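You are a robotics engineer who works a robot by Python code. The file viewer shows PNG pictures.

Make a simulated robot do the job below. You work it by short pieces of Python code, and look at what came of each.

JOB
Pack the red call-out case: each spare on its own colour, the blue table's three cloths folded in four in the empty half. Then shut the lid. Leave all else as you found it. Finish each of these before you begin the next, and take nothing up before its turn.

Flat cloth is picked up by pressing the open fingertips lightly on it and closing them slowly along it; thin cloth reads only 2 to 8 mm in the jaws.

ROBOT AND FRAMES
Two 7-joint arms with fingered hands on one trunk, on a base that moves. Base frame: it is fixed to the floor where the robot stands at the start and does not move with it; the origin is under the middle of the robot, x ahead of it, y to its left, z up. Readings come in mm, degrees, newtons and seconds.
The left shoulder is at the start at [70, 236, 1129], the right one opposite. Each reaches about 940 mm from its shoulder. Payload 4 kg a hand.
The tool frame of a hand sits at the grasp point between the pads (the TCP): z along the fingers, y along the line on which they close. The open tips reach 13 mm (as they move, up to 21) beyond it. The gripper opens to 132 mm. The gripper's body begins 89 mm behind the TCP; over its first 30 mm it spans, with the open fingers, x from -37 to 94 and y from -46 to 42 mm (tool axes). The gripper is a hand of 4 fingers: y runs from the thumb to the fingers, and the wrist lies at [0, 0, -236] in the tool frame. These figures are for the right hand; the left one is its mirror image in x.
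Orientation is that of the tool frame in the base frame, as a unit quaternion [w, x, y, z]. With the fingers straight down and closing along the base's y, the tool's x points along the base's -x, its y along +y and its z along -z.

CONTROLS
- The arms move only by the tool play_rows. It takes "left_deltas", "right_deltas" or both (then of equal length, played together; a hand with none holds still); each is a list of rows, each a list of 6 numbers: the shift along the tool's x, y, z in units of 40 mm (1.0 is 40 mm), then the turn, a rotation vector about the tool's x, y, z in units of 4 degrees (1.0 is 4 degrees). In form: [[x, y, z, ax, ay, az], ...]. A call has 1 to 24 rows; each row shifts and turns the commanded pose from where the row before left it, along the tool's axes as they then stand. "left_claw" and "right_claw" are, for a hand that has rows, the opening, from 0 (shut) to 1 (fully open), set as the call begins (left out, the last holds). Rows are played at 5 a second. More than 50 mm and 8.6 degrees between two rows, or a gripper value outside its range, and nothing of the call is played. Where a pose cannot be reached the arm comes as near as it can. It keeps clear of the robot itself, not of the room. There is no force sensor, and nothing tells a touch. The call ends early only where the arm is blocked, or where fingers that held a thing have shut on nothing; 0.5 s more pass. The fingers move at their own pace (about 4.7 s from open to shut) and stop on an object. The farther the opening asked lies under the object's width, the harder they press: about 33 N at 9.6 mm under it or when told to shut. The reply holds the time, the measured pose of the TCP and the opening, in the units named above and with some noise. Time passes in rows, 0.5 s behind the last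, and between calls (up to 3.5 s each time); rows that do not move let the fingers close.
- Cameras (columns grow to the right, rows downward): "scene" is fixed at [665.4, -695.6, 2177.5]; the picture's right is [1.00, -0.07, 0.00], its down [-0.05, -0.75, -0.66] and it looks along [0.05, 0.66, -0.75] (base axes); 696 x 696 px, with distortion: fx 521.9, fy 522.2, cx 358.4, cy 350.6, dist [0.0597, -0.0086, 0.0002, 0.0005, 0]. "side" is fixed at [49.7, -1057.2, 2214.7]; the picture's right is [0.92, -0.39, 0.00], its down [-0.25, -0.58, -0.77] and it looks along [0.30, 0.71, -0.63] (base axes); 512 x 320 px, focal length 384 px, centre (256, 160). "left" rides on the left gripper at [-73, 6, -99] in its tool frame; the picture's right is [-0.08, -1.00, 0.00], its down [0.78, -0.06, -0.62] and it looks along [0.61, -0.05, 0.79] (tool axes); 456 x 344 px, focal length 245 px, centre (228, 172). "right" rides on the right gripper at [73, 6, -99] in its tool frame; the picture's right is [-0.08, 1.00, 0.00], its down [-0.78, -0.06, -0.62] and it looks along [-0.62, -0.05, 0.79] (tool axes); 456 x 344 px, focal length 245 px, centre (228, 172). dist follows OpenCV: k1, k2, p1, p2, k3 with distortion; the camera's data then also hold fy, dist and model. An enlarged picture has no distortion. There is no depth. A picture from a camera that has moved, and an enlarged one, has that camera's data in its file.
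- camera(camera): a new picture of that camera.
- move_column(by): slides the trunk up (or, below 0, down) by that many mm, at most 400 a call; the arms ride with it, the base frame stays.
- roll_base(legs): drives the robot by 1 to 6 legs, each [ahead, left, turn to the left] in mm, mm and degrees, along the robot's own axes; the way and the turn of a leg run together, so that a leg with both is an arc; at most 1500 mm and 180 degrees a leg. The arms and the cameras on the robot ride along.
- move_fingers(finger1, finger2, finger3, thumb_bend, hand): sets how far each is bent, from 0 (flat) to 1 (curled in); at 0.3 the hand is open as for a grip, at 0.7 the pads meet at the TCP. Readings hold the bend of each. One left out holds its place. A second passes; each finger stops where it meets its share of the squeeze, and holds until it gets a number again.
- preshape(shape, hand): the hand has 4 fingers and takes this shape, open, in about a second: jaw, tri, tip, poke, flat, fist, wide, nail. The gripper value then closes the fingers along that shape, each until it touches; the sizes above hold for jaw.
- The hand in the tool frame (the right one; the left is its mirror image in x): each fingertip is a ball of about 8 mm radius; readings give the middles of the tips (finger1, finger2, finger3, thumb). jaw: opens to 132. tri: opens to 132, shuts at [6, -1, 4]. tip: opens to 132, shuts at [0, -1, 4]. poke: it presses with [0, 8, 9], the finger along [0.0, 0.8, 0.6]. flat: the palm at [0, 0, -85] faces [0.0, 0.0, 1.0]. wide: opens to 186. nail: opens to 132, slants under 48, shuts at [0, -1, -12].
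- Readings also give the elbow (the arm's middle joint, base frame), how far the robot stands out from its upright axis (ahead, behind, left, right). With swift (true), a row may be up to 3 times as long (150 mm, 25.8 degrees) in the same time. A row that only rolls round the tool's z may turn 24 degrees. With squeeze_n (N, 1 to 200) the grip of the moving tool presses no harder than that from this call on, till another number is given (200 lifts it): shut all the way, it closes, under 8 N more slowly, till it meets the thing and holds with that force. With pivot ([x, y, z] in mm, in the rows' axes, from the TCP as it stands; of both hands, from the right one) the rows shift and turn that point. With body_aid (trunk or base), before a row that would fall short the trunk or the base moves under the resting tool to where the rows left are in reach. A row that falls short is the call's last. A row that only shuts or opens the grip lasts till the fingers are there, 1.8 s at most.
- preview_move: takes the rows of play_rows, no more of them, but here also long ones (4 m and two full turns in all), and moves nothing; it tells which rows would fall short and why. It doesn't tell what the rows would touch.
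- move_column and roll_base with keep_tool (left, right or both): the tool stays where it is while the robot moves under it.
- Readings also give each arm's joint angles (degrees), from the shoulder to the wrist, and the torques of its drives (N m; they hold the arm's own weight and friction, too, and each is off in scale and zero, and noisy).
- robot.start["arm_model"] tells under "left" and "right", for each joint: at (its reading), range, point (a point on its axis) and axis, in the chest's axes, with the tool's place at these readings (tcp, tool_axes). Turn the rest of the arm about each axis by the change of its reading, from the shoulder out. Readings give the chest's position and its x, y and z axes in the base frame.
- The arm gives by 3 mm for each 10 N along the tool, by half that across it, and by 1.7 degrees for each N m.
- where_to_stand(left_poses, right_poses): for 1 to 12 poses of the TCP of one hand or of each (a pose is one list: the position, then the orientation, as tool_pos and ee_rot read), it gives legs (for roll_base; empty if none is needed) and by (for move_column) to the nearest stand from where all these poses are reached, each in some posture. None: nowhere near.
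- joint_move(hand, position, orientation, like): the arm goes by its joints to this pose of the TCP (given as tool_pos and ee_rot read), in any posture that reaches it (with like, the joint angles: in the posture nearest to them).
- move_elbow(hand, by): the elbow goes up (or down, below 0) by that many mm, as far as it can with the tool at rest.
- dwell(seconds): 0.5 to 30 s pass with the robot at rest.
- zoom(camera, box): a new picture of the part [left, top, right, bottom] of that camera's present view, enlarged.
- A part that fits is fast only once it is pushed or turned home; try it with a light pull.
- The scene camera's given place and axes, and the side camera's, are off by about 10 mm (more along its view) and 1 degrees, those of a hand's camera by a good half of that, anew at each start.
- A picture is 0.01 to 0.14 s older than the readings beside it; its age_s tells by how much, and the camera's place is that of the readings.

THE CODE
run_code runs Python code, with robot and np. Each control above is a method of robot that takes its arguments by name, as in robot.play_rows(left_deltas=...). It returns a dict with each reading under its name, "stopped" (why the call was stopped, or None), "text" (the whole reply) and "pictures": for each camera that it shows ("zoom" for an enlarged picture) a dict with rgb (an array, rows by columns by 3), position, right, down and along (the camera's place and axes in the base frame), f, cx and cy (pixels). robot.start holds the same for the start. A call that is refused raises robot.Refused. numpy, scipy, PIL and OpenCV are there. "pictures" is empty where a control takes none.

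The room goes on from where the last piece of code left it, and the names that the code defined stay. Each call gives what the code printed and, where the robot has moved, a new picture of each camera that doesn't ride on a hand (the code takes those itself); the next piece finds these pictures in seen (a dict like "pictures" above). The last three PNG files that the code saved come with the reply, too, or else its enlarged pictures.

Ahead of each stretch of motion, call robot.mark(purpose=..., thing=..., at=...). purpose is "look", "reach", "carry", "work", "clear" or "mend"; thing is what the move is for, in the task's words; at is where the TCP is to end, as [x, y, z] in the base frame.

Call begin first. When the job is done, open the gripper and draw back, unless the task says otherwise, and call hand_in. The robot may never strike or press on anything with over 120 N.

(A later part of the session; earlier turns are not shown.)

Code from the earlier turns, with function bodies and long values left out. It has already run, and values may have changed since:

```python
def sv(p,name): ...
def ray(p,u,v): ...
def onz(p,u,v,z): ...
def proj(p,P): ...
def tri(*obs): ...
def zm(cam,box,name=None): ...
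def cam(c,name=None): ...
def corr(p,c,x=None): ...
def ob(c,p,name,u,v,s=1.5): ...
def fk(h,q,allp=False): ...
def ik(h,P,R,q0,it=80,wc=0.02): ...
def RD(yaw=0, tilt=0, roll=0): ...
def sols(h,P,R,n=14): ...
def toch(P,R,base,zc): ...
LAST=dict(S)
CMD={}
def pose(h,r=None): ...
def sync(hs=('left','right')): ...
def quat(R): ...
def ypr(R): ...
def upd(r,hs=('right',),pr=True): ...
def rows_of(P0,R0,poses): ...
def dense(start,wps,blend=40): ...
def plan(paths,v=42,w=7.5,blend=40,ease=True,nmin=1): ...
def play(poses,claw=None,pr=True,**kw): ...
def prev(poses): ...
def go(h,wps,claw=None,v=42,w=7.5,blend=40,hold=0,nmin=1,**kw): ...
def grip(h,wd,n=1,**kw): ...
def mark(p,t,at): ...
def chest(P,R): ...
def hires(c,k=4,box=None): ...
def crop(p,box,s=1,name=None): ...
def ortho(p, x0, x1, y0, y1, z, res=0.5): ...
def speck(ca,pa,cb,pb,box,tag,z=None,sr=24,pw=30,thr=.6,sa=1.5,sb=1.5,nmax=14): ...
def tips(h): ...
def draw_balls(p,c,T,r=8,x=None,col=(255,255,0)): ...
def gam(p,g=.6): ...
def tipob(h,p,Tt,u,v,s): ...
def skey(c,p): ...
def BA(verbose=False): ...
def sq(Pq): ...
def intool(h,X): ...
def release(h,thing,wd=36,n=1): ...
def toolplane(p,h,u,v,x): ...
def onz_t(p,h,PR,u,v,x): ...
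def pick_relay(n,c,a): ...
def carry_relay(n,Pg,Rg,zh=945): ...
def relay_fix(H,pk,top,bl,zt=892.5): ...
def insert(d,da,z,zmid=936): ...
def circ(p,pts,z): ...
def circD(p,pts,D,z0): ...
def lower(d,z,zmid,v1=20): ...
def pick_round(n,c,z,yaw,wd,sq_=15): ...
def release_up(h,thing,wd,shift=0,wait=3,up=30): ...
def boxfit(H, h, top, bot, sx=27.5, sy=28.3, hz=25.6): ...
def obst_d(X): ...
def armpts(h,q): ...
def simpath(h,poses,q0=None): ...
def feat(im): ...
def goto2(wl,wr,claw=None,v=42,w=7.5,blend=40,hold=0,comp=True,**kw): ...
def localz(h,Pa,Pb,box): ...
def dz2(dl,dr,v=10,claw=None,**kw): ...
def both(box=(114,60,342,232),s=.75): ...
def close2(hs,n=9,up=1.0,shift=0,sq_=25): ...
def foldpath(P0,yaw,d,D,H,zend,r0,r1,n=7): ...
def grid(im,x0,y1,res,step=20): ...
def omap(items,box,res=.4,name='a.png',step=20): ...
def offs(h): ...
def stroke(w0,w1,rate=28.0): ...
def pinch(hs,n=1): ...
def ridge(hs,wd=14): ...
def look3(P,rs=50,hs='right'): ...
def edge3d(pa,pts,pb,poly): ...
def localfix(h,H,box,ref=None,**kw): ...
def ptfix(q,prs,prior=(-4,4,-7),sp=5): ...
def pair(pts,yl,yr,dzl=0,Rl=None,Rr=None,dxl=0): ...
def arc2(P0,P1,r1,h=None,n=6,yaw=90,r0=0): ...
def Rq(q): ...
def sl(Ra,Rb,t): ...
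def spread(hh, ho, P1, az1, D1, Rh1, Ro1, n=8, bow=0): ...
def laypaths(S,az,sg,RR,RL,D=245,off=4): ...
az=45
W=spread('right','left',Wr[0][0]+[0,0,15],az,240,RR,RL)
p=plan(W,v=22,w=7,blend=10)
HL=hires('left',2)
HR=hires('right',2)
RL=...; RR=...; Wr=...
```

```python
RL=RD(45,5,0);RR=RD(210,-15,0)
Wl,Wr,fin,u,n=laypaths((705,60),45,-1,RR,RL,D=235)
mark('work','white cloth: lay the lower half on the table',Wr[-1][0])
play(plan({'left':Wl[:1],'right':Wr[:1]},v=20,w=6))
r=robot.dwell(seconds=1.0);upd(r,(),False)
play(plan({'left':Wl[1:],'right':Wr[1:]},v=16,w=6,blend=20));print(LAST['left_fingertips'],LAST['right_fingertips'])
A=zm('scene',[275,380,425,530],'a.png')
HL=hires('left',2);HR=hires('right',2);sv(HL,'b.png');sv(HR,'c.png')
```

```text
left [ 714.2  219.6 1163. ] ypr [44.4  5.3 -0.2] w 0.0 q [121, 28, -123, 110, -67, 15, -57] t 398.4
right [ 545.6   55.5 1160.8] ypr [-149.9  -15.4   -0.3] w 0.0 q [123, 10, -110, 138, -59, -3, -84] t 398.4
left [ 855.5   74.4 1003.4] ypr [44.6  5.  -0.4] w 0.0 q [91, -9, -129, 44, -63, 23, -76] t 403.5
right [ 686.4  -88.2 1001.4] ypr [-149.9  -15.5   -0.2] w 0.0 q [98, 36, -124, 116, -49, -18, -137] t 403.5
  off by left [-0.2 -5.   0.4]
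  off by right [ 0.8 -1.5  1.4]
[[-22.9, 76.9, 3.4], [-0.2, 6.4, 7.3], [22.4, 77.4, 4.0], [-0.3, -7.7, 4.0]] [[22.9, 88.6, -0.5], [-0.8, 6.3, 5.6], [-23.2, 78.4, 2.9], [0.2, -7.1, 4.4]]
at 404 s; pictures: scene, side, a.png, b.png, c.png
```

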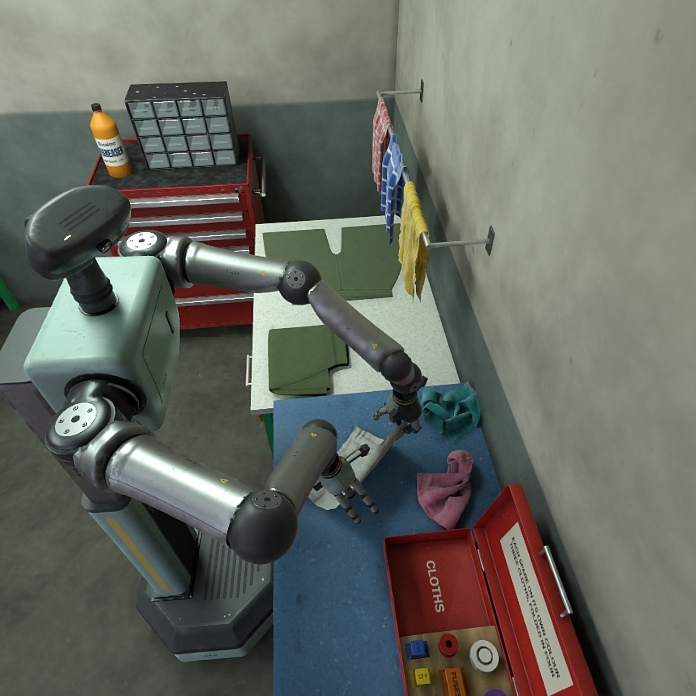

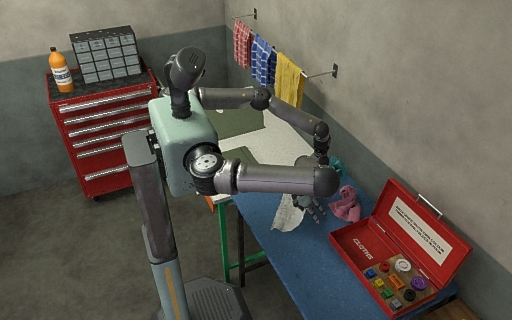

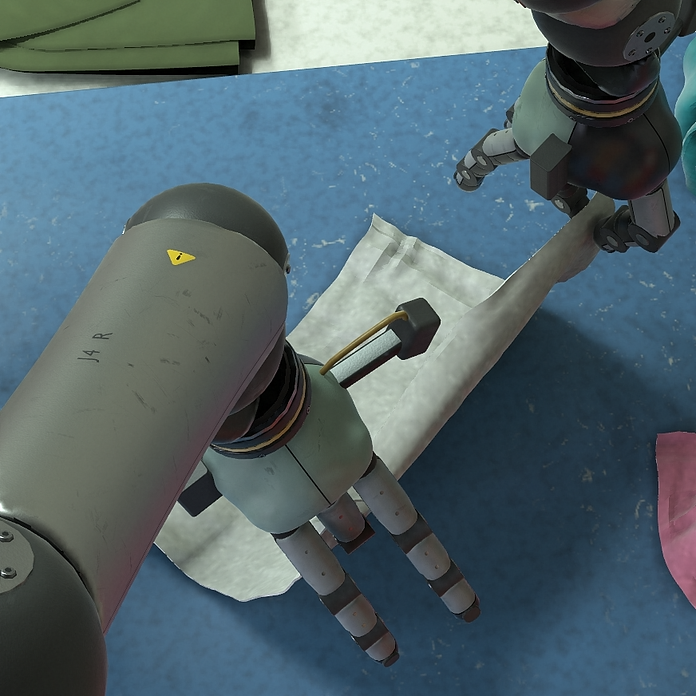

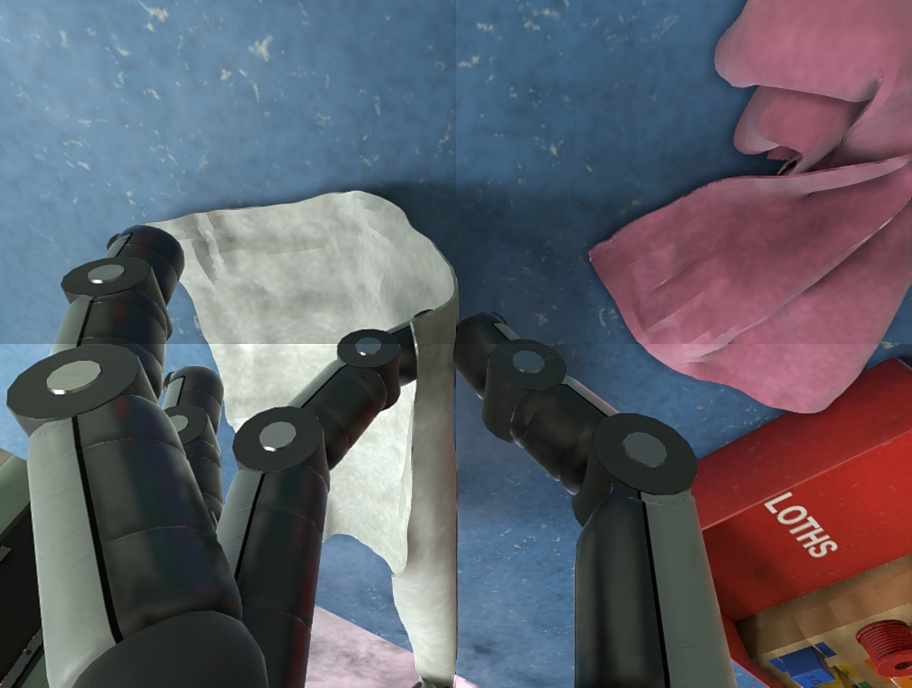

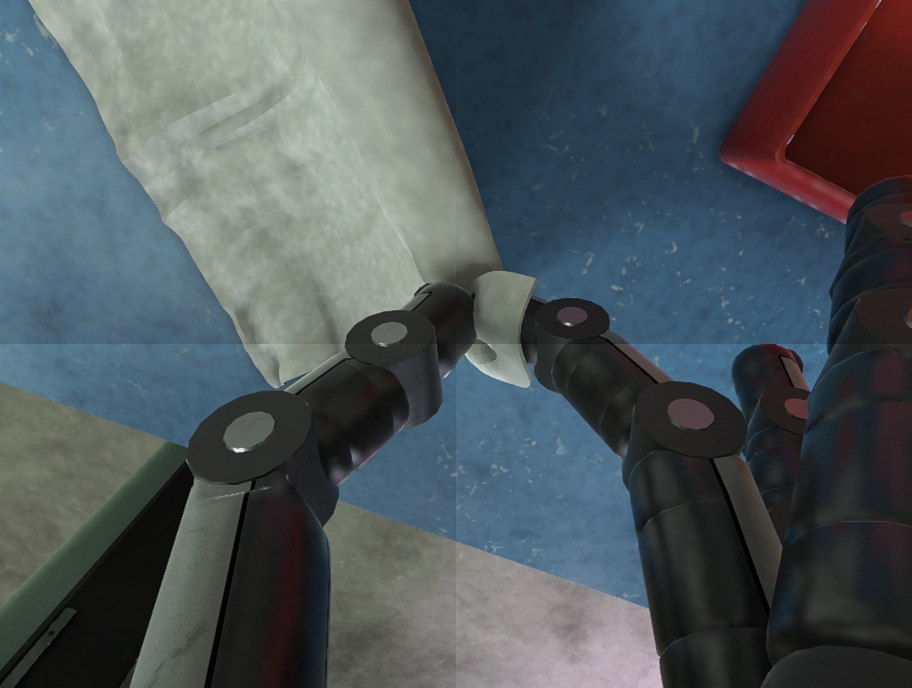

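```python
Ac=corr(A,'scene');Lc=corr(HL,'left');Rc=corr(HR,'right')
def un(P): P=np.array(P);return np.round([P@u,P@n],1)
print('scene corner',un(onz(Ac,374,213,860)),un(onz(Ac,330,287,858)),'side',un(onz(Ac,470,267,858)))
print('right',[un(onz(Rc,a,b,859)) for a,b in [(277,388),(235,325),(163,222),(117,150),(30,5)]],'side',un(onz(Rc,340,358,858)))
print('left',[un(onz(Lc,a,b,864)) for a,b in [(145,224),(183,287),(226,420),(300,198)]])
print('hands',un(pose('left')[0]),un(pose('right')[0]))
```

```text
scene corner [ 646.5 -385. ] [ 587.2 -399.4] side [ 656.  -457.2]
right [array([ 370.3, -407.2]), array([ 414. , -403.1]), array([ 477.2, -395.6]), array([ 515.1, -393. ]), array([ 579.9, -391. ])] side [ 375.9 -450.9]
left [array([ 635.4, -386.3]), array([ 599. , -397.6]), array([ 498.6, -402.6]), array([ 654.4, -470.5])]
hands [ 657.5 -552.3] [ 423.  -547.7]
at 404 s; pictures: none, as the robot has not moved
```

```python
def arc3(P0,R0,P1,R1,n=6):
    out=[]
    for t in np.linspace(0,1,n+1)[1:]:
        th=t*np.pi/2;f=np.sin(th)*.5+t*.5;g=(1-np.cos(th))*.5+t*.5
        P=np.array(P0,float);P[:2]+=(np.array(P1)[:2]-P[:2])*f;P[2]+=(P1[2]-P0[2])*g
        out.append((P,sl(R0,R1,t)))
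    return out
PL=u*637+n*-440+[0,0,893];PR=u*404+n*-447+[0,0,887]
RL2=RD(47,3,-2);RR2=RD(213,-12,-10)
mark('work','white cloth: fold in half',PR)
p=plan({'left':arc3(*CMD['left'],PL,RL2),'right':arc3(*CMD['right'],PR,RR2)},v=14,w=6,blend=10);print(len(p['left']),prev(p)[:100])
if prev(p).startswith('every'):
    play(p);print(LAST['left_fingertips'],LAST['right_fingertips'])
    A=zm('scene',[275,380,425,530],'a.png')
    HL=hires('left',2);HR=hires('right',2);sv(HL,'b.png');sv(HR,'c.png')
```

```text
13 every row is in reach
left fingertips at the last pose, as now bent (base frame): [[722.0, 208.0, 89
left [761.7 136.3 893.2] ypr [46.1  3.3 -2.1] w 0.0 q [83, 6, -124, 67, -58, 3, -68] t 406.7
right [602.8 -33.1 888.7] ypr [-147.   -12.1  -10.2] w 0.0 q [79, 16, -126, 110, -58, -38, -121] t 406.7
  off by left [ 0.1 -3.   0.2]
  off by right [ 1.1 -2.7  1.7]
[[-22.9, 76.9, 3.4], [-0.2, 6.4, 7.3], [22.4, 77.4, 4.0], [-0.3, -7.7, 4.0]] [[22.9, 88.6, -0.5], [-0.8, 6.3, 5.6], [-23.2, 78.4, 2.9], [0.2, -7.1, 4.4]]
at 407 s; pictures: scene, side, a.png, b.png, c.png
```

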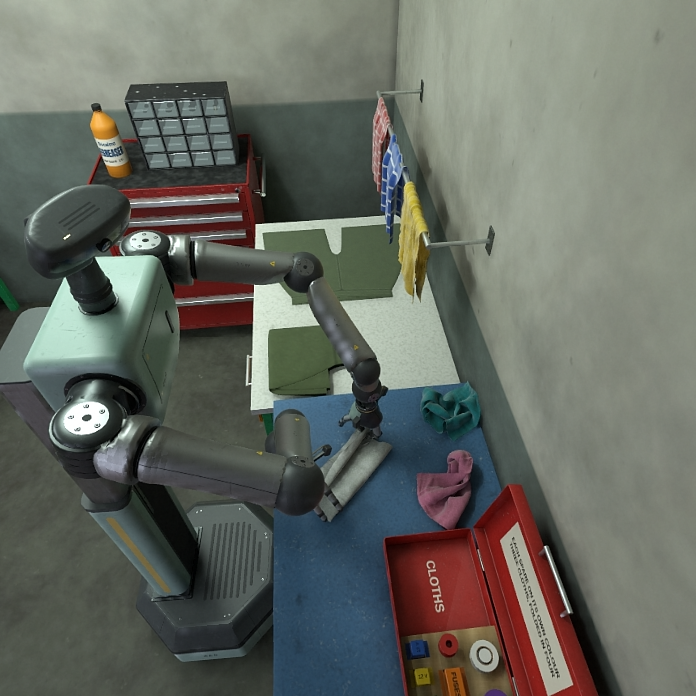

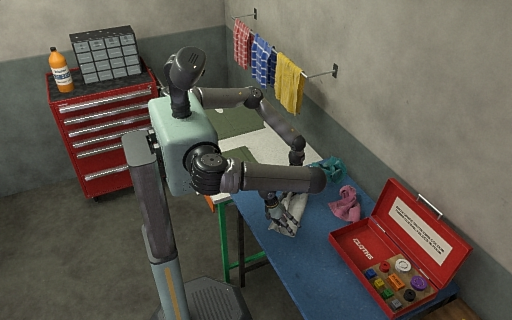

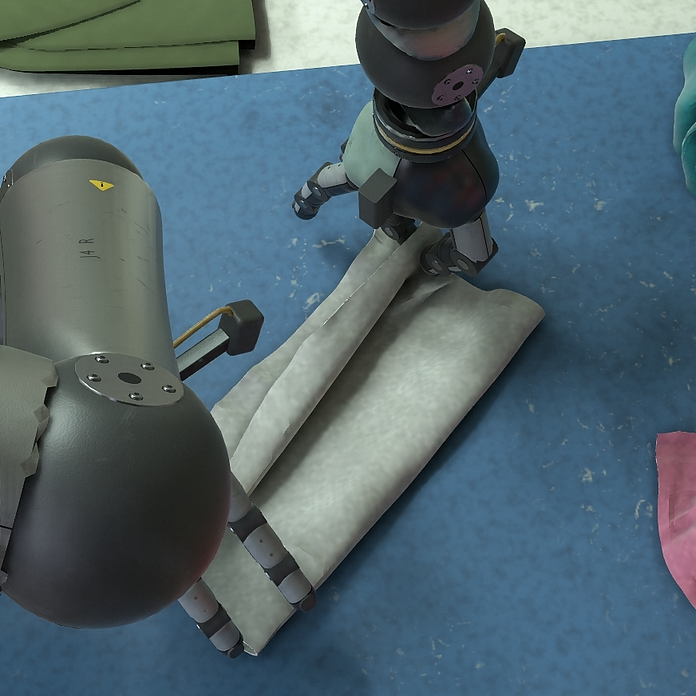

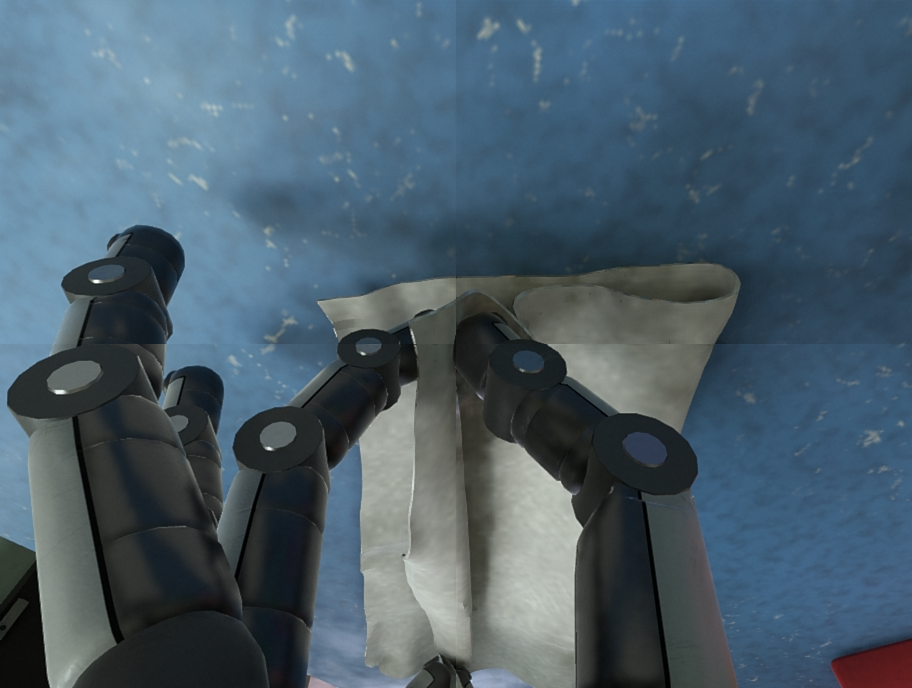

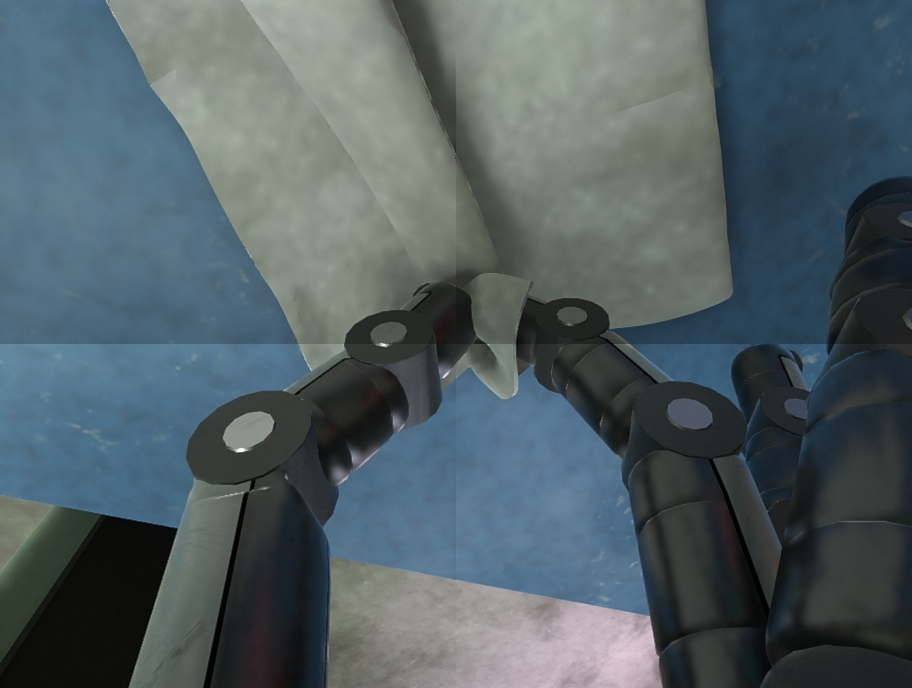

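```python
Ac=corr(A,'scene');Lc=corr(HL,'left');Rc=corr(HR,'right')
print('scene fold',[un(onz(Ac,a,b,866)) for a,b in [(544,313),(440,448),(330,575),(257,654)]],'edge',[un(onz(Ac,a,b,859)) for a,b in [(350,266),(290,338),(213,410)]])
print('right fold',[un(onz(Rc,a,b,865)) for a,b in [(706,10),(732,292)]],'edge',[un(onz(Rc,a,b,859)) for a,b in [(108,3),(190,143),(308,370)]])
print('left fold',[un(onz(Lc,a,b,869)) for a,b in [(739,283),(687,420)]],'edge',[un(onz(Lc,a,b,864)) for a,b in [(318,301),(362,450),(364,655)]])
```

```text
scene fold [array([ 655.7, -516.6]), array([ 542.2, -526.8]), array([ 439.1, -530.3]), array([ 377.1, -530.4])] edge [array([ 606.7, -399.2]), array([ 543. , -405.3]), array([ 475.6, -403.3])]
right fold [array([ 448.8, -529.3]), array([ 370.4, -530.7])] edge [array([ 492.1, -398. ]), array([ 461.6, -399.1]), array([ 393.1, -397.4])]
left fold [array([ 653. , -524.8]), array([ 597.9, -528.9])] edge [array([ 629.6, -396.3]), array([ 561.1, -409.4]), array([ 379.8, -406.8])]
at 407 s; pictures: none, as the robot has not moved
```

```python
def US(a,s,z): return u*a+n*s+np.array([0,0,z])
wl=[(US(638,-455,930),RL2),(US(641,-490,962),RL2),(US(643,-522,962),RL2),(US(642,-510,938),RL2),(US(640,-485,915),RL2),(US(638,-464,897),RL2)]
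wr=[(US(405,-462,925),RR2),(US(408,-497,957),RR2),(US(409,-527,957),RR2),(US(408,-515,933),RR2),(US(406,-490,910),RR2),(US(405,-470,891),RR2)]
p=plan({'left':wl,'right':wr},v=14,blend=15);print(len(p['left']),prev(p)[:25])
if prev(p).startswith('every'):
    play(p)
    A=zm('scene',[275,380,425,530],'a.png')
    HL=hires('left',2);HR=hires('right',2);sv(HL,'b.png');sv(HR,'c.png')
```

```text
16 every row is in reach
lef
left [779.8 118.8 898. ] ypr [46.4  2.9 -1.9] w 0.0 q [82, 3, -124, 60, -59, 7, -70] t 410.3
right [618.6 -48.8 892.5] ypr [-147.2  -12.1  -10.2] w 0.0 q [80, 20, -125, 110, -57, -37, -126] t 410.3
  off by left [ 0.6 -4.2  1. ]
  off by right [-0.1 -2.8  1.5]
at 410 s; pictures: scene, side, a.png, b.png, c.png
```

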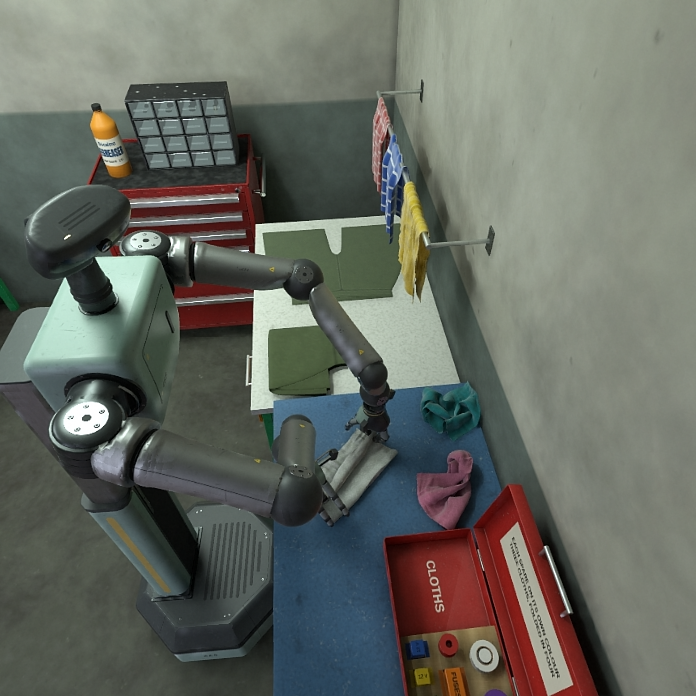

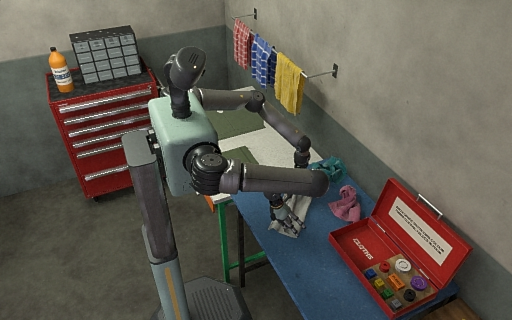

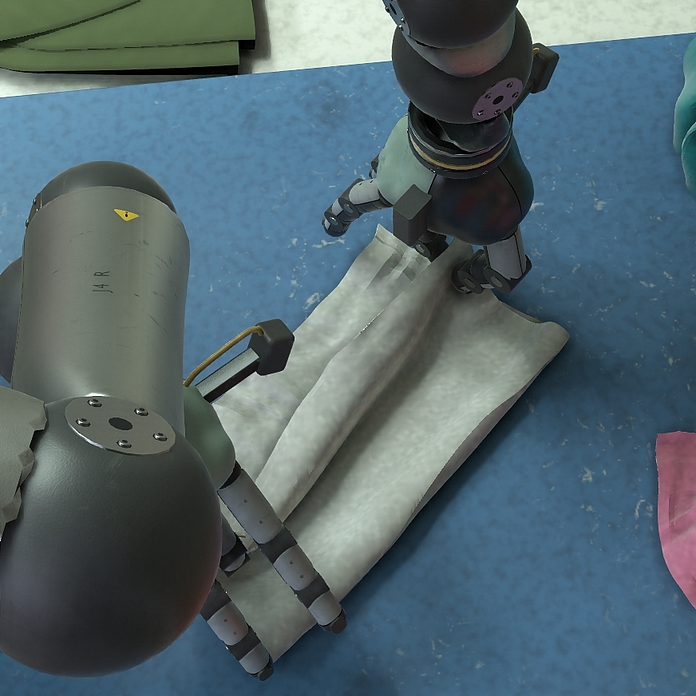

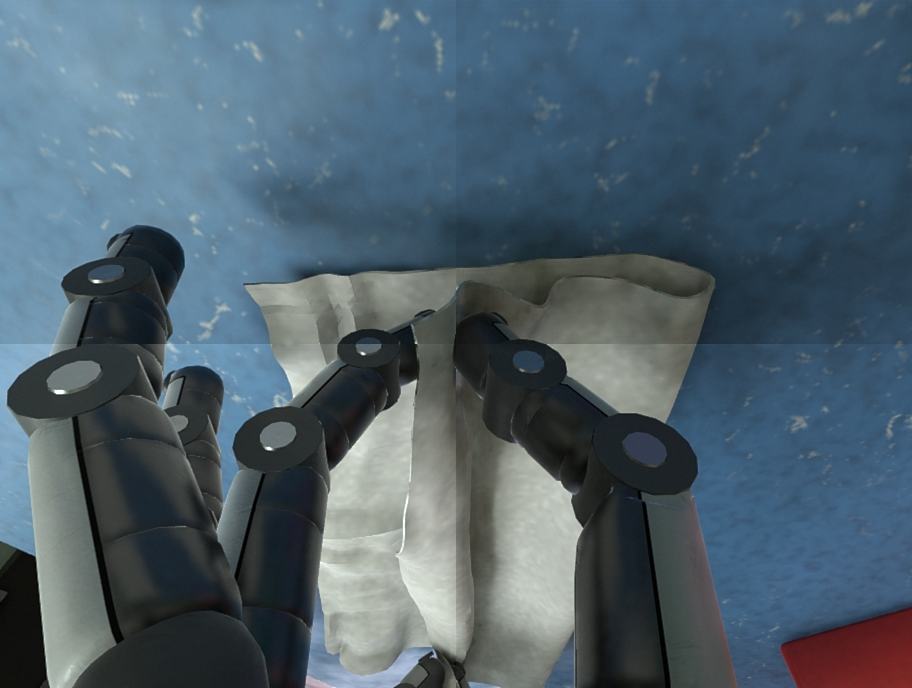

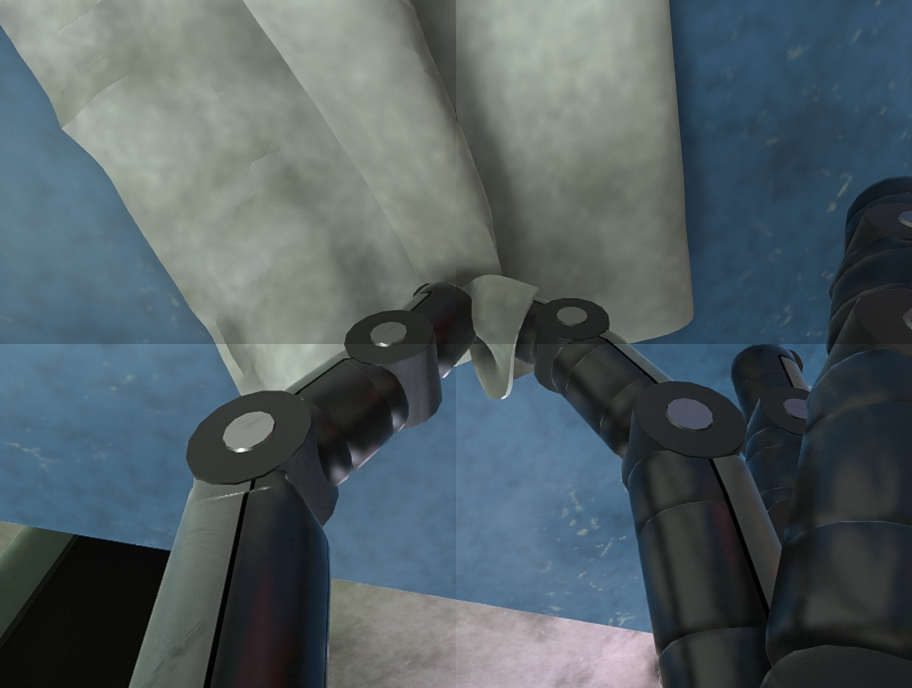

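```python
Ac=corr(A,'scene');Lc=corr(HL,'left');Rc=corr(HR,'right')
print('scene fold',[un(onz(Ac,a,b,866)) for a,b in [(569,338),(470,452),(380,562),(280,657)]],'edge',[un(onz(Ac,a,b,859)) for a,b in [(379,225),(338,286),(297,330)]])
print('right fold',[un(onz(Rc,a,b,865)) for a,b in [(669,10),(692,318)]],'edge',[un(onz(Rc,a,b,859)) for a,b in [(3,33),(105,172),(240,392)]])
print('left fold',[un(onz(Lc,a,b,869)) for a,b in [(714,283),(672,420)]],'edge',[un(onz(Lc,a,b,864)) for a,b in [(245,285),(293,397),(325,645)]])
```

```text
scene fold [array([ 651.6, -539.3]), array([ 551.7, -542. ]), array([ 463.8, -546.9]), array([ 384.2, -541.4])] edge [array([ 642.1, -393. ]), array([ 590.6, -403.2]), array([ 550.1, -404.8])]
right fold [array([ 451.6, -544.9]), array([ 363.8, -541.5])] edge [array([ 495. , -394.9]), array([ 462.5, -397.4]), array([ 392.5, -395.8])]
left fold [array([ 650.4, -545.3]), array([ 593., -552.])] edge [array([ 630.2, -395.5]), array([ 581.8, -406.8]), array([ 373.2, -406.4])]
at 410 s; pictures: none, as the robot has not moved
```

```python
mark('clear','white cloth',CMD['right'][0]+n*35+[0,0,60])
Lp,Rp=CMD['left'][0],CMD['right'][0]
seq=[(2,-3),(4,-6),(5,-7),(7,-7),(12,-7),(20,-6),(28,-3),(34,6),(36,22),(36,45),(36,70)]
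play({'left':[(Lp+n*d+[0,0,dz],RL2) for d,dz in seq],'right':[(Rp+n*d+[0,0,dz],RR2) for d,dz in seq]},{'left':46,'right':46})
A=zm('scene',[275,380,425,530],'a.png')
HL=hires('left',2);HR=hires('right',2);sv(HL,'b.png');sv(HR,'c.png')
```

```text
left [753.7 148.2 966.5] ypr [46.7  2.9 -1.8] w 46.6 q [91, 13, -121, 81, -63, 4, -64] t 413.6
right [592.3 -20.9 961.3] ypr [-147.   -11.7  -10.3] w 45.5 q [86, 16, -119, 120, -71, -33, -109] t 413.6
at 414 s; pictures: scene, side, a.png, b.png, c.png
```

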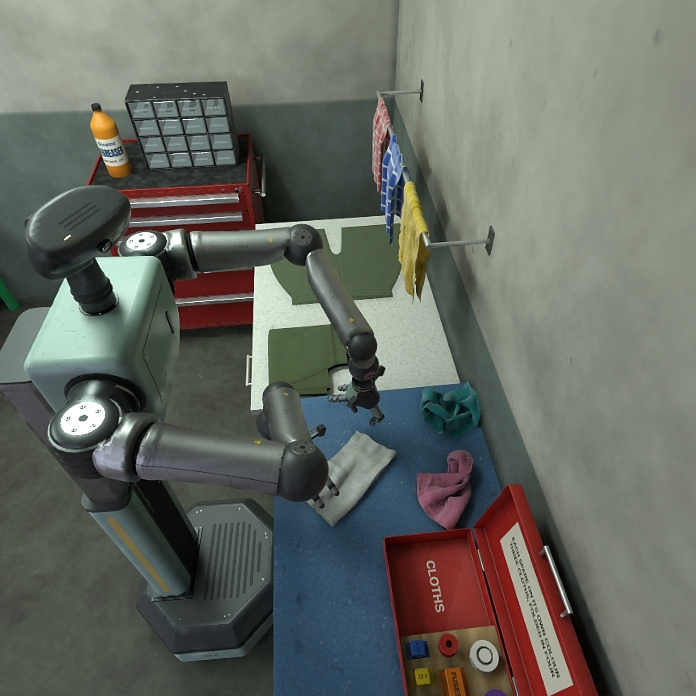

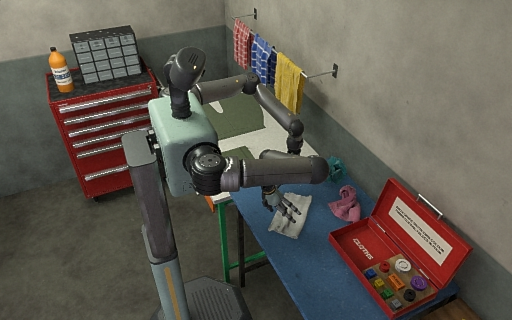

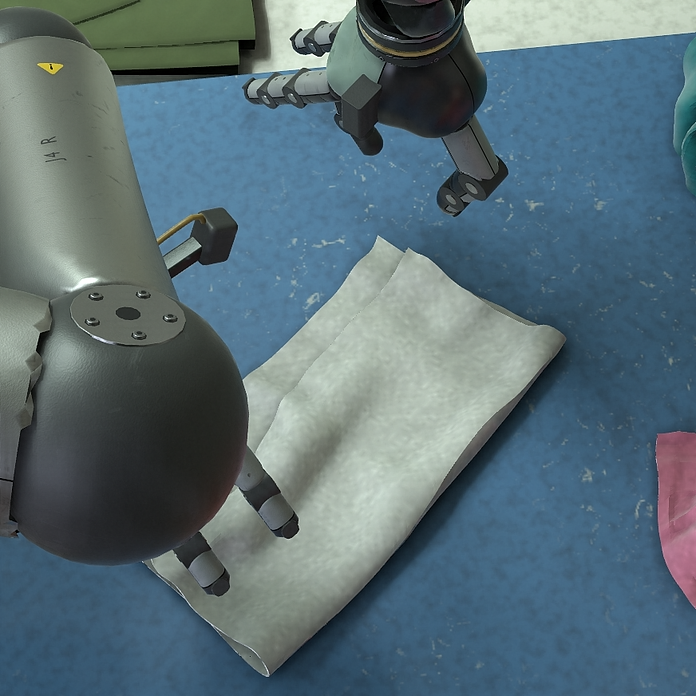

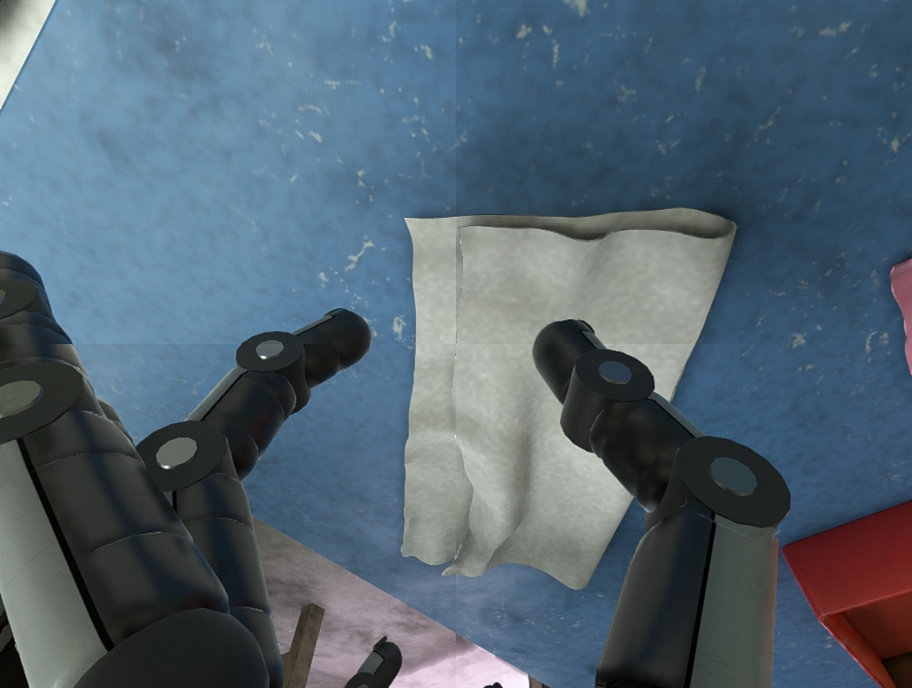

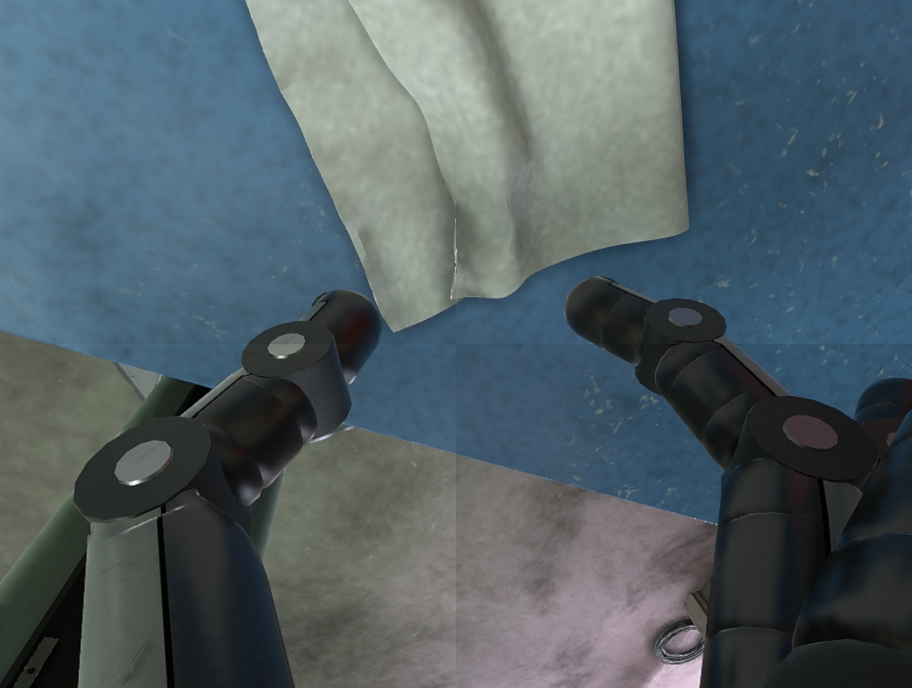

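```python
Ac=corr(A,'scene');Lc=corr(HL,'left');Rc=corr(HR,'right')
print('scene',[un(onz(Ac,a,b,z)) for a,b,z in [(378,236,859),(409,248,863),(566,340,866),(267,676,866),(420,520,866),(270,358,859),(292,392,863)]])
print('right',[un(onz(Rc,a,b,z)) for a,b,z in [(394,331,859),(451,298,865),(689,231,866),(675,5,866),(247,3,859),(352,3,862),(560,264,860)]])
print('left',[un(onz(Lc,a,b,z)) for a,b,z in [(405,218,864),(460,228,868),(736,227,871),(408,430,864),(456,430,868),(401,552,864),(582,588,871),(676,395,871)]])
```

```text
scene [array([ 635.3, -398. ]), array([ 639.2, -420.7]), array([ 649.3, -538.8]), array([ 371.3, -543.3]), array([ 498.8, -547.6]), array([ 524.6, -405.4]), array([ 514.2, -433.2])]
right [array([ 365.4, -401. ]), array([ 373.4, -431.4]), array([ 364.3, -542.9]), array([ 452.2, -546.7]), array([ 499.4, -400.1]), array([ 488.4, -434.1]), array([ 368.5, -484. ])]
left [array([ 634.9, -401.8]), array([ 634.5, -426.8]), array([ 649.2, -544.2]), array([ 502.7, -408.4]), array([ 510.6, -436.9]), array([ 374.6, -408.2]), array([ 360. , -548.2]), array([ 555.2, -551.6])]
at 414 s; pictures: none, as the robot has not moved
```

```python
RLm=RD(135,-12,-1.6);RRm=RD(135,12,-1.6)
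PL=US(501,-419,880);PR=US(506.5,-528,875)
mark('reach','white cloth: ends of the second fold line',PR)
p=plan({'left':[(US(560,-405,975),RD(95,-8,0)),(PL+[0,0,35],RLm)],'right':[(US(440,-520,965),RD(172,5,-5)),(PR+[0,0,35],RRm)]},v=25,w=7.5);print(len(p['left']),prev(p)[:100])
print([round(np.linalg.norm(a[0]-b[0])) for a,b in zip(p['left'],p['right'])])
def handpts(h,P,R,op=46):
    m=1 if h=='right' else -1
    pts=[((0,-op/2-9,4),9),((0,op/2+9,5),9),((23,102,-12),9),((-23,102,-12),9),((23,75,-45),11),((-23,75,-45),11),((0,-op/2-32,-35),12),((0,op/2+28,-35),12),((0,0,-105),45),((0,0,-150),42),((0,0,-195),42),((0,0,-240),48),((m*78,6,-104),20),((m*50,3,-112),12),((-m*46,0,-120),17)]
    return np.array([P+R@np.array(q,float) for q,r in pts]),np.array([r for q,r in pts])
def handgap(p):
    g=[]
    for a,b in zip(p['left'],p['right']):
        A_,ra=handpts('left',*a);B_,rb=handpts('right',*b);g.append(round((np.linalg.norm(A_[:,None]-B_[None],axis=2)-ra[:,None]-rb[None]).min()))
    return g
print(handgap(p))
```

```text
13 every row is in reach
left fingertips at the last pose, as now bent (base frame): [[560.0, 4.0, 926.
[224, 209, 196, 184, 175, 166, 158, 147, 135, 123, 114, 110, 109]
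[80, 70, 69, 77, 69, 62, 58, 57, 54, 44, 35, 33, 35]
at 414 s; pictures: scene, side
```

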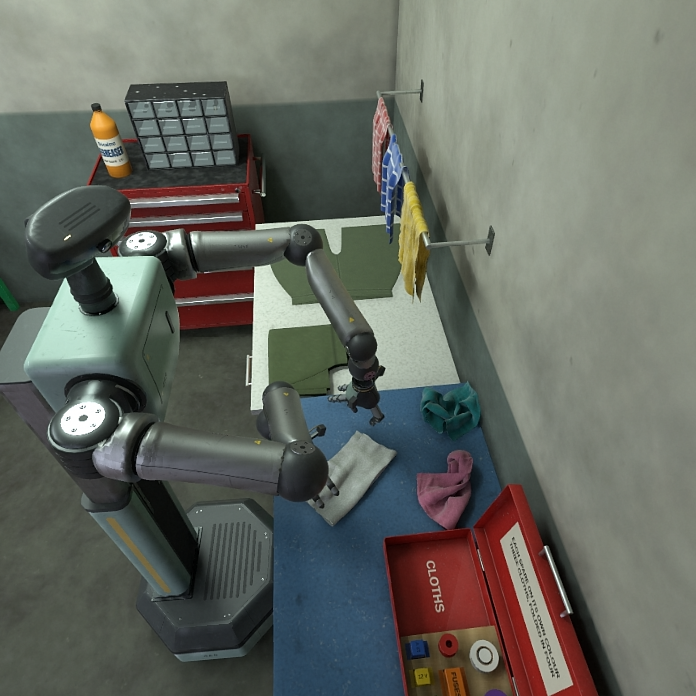

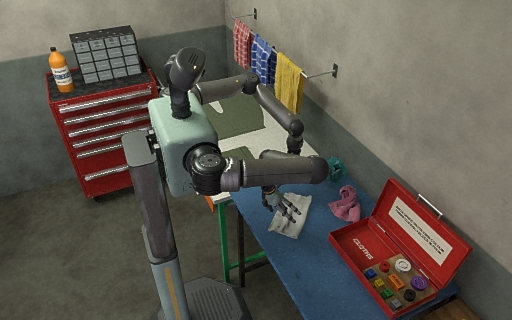

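```python
play(p)
A=zm('scene',[295,410,415,530],'a.png')
HL=hires('left',2);HR=hires('right',2);sv(HL,'b.png');sv(HR,'c.png')
print([un(t) for t in tips('left')[[1,3]]],[un(t) for t in tips('right')[[1,3]]],tips('left')[:,2],tips('right')[:,2])
```

```text
left [650.   57.6 915. ] ypr [134.7 -12.1  -1.4] w 46.6 q [72, 20, -105, 99, -59, -25, 28] t 416.8
right [731.1 -16.  910.5] ypr [135.   11.9  -1.7] w 45.5 q [77, 14, -108, 66, -66, 8, -83] t 416.8
[array([ 469.2, -419.1]), array([ 532.6, -419.9])] [array([ 474.4, -526.8]), array([ 539.1, -528. ])] [924.7 910.7 934.2 910. ] [920.6 906.5 929.4 906.1]
at 417 s; pictures: scene, side, a.png, b.png, c.png
```

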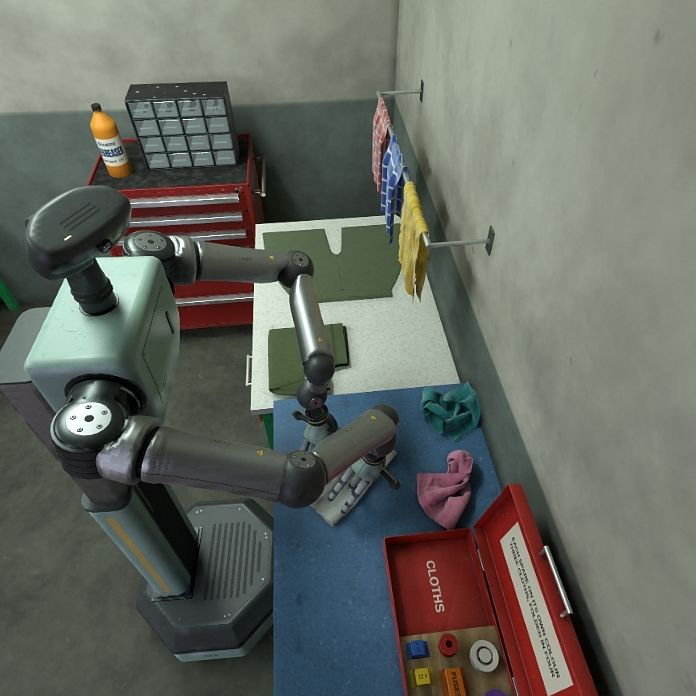

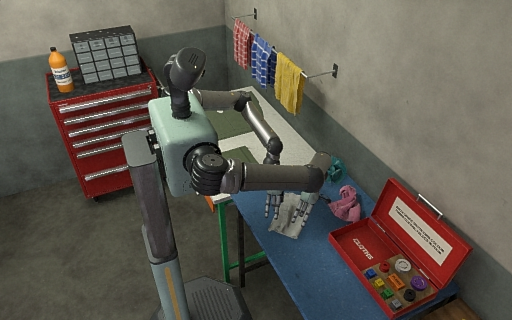

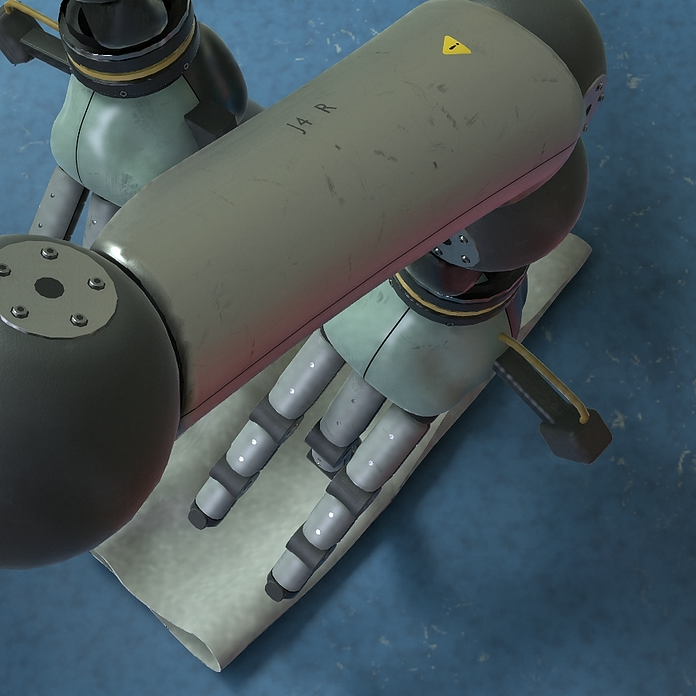

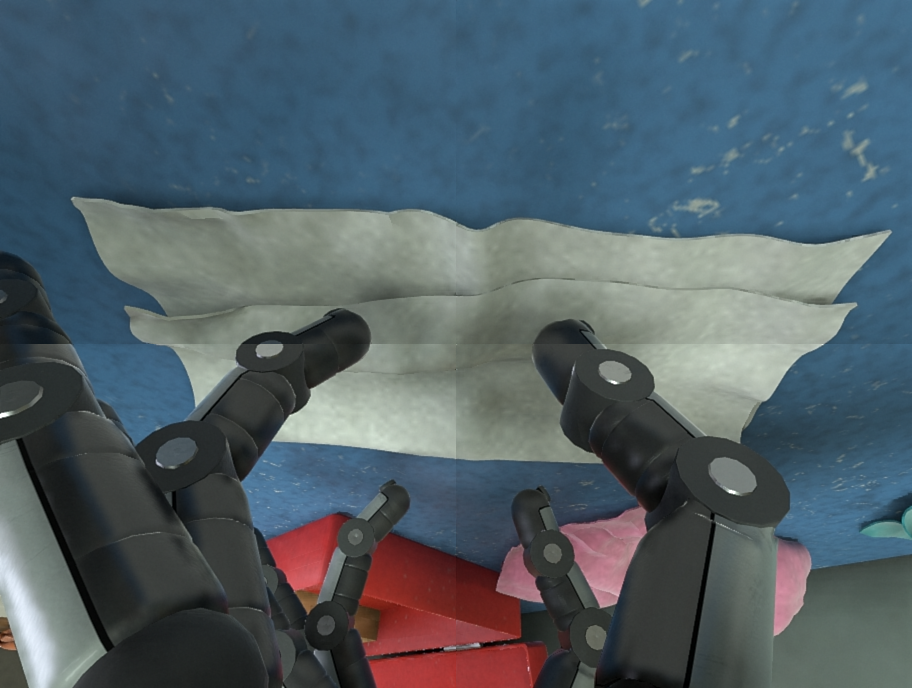

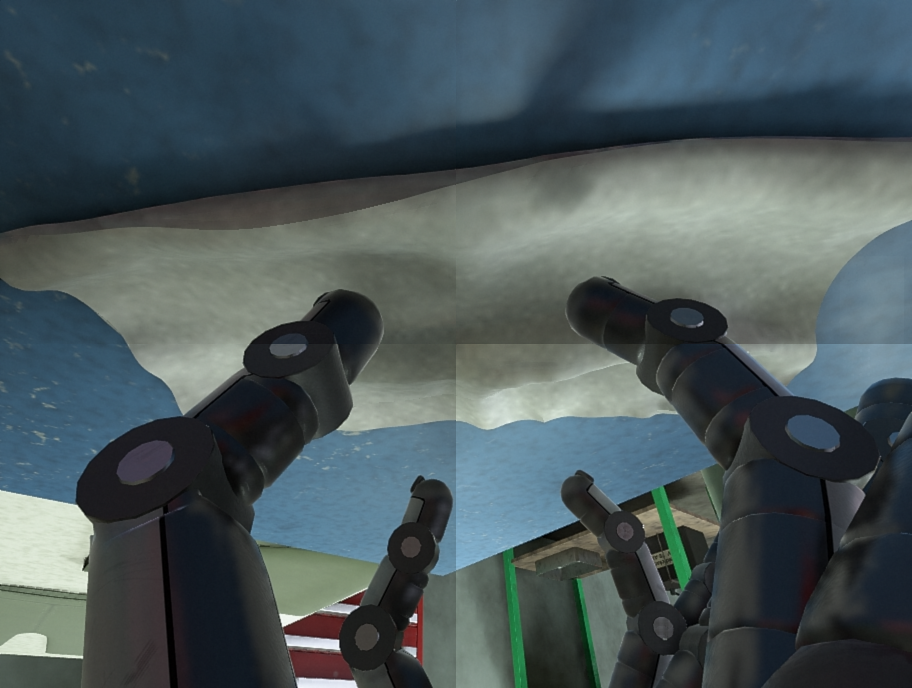

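```python
Lc=corr(HL,'left');Rc=corr(HR,'right')
print('lower edge',[un(onz(Lc,a,b,z)) for a,b,z in [(72,198,868),(340,210,864),(480,230,863),(570,226,865),(890,231,866)]])
print('top edge',[un(onz(Lc,a,b,z)) for a,b,z in [(125,307,872),(350,303,867),(470,295,866),(560,279,868),(857,304,870)]])
print('fold',[un(onz(Rc,a,b,z)) for a,b,z in [(2,233,862),(340,180,862),(450,169,862),(600,147,863),(905,139,864)]])
```

```text
lower edge [array([ 374.4, -410.9]), array([ 460.1, -411.1]), array([ 506.9, -415.9]), array([ 536.1, -410.3]), array([ 636.5, -403. ])]
top edge [array([ 371.8, -457.2]), array([ 459.3, -451.5]), array([ 505.6, -443.8]), array([ 536.9, -430.9]), array([ 643.1, -431.2])]
fold [array([ 650.1, -532.8]), array([ 540.6, -540.9]), array([ 508.2, -541.4]), array([ 465.9, -544.8]), array([ 380.9, -539.8])]
at 417 s; pictures: none, as the robot has not moved
```

```python
p=plan({'left':[(US(505.5,-423,881),RLm)],'right':[(US(507,-524,877),RRm)]},v=12);print(handgap(p));play(p)
dz2(-4,-4,v=4);dz2(-2.5,-2.5,v=3)
```

```text
[34, 31, 28, 27]
left [656.2  57.9 881.2] ypr [134.6 -12.   -1.6] w 46.6 q [69, 19, -106, 93, -55, -25, 23] t 418.0
right [729.  -12.8 877.5] ypr [135.   11.8  -1.8] w 45.5 q [74, 12, -109, 61, -63, 8, -85] t 418.0
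left cmd [656.5  58.3 877. ] err [-0.  -0.1  0.9] tq [15.96, -1.19, 5.85, 1.73, 0.51, 0.09, -0.22] tips z [-12.2   5.1 -12.2   3. ]
right cmd [729. -12. 873.] err [-0.  -0.9  0.5] tq [23.86, -0.96, 7.58, 0.33, 0.17, 0.21, 0.08] tips z [-12.2   5.1 -11.3   3.4]
left cmd [656.5  58.3 874.5] err [-0. -0.  3.] tq [14.77, -1.49, 4.63, 1.51, 0.31, 0.37, -0.12] tips z [-12.2   5.1 -12.2   3. ]
right cmd [729.  -12.  870.5] err [-0.  -0.3  2.2] tq [20.92, -0.2, 6.67, 0.62, 0.09, 0.19, 0.02] tips z [-12.2   5.1 -11.3   4.1]
at 419 s; pictures: scene, side
```

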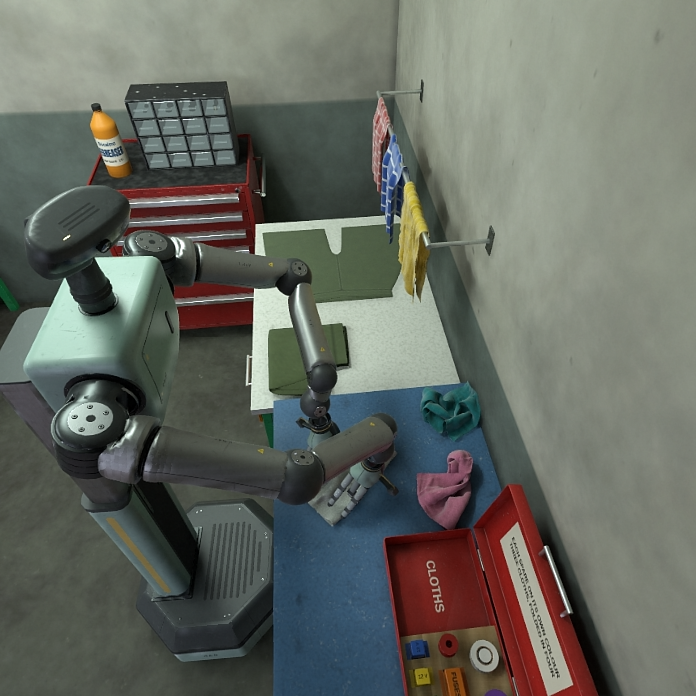

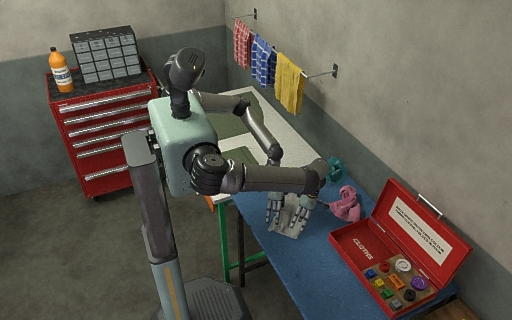

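```python
mark('work','white cloth: pinch the second fold line',CMD['right'][0])
HL0=hires('left',2);sv(HL0,'a.png')
play({h:[CMD[h]]*2 for h in ('left','right')},{'left':14,'right':14},squeeze_n=12)
for h in ('left','right'): print(offs(h),LAST[h+'_fingertips'])
HL=hires('left',2);HR=hires('right',2);sv(HL,'b.png');sv(HR,'c.png')
```

```text
left [656.2  58.2 875.4] ypr [134.6 -11.9  -1.5] w 14.5 q [68, 18, -107, 92, -54, -26, 23] t 420.8
right [728.1 -12.5 871. ] ypr [135.   11.9  -1.7] w 11.7 q [73, 11, -110, 60, -63, 8, -85] t 420.8
[-0.3 -0.1  0.9] [[-22.9, 90.3, -2.2], [-0.1, 4.8, 0.3], [23.6, 90.5, -2.1], [0.5, -12.8, 1.5]]
[-0.9 -0.5  0.5] [[22.9, 87.4, -1.6], [0.1, 6.4, 2.3], [-22.6, 87.7, -1.1], [-0.6, -12.4, 2.3]]
at 422 s; pictures: scene, side, a.png, b.png, c.png
```

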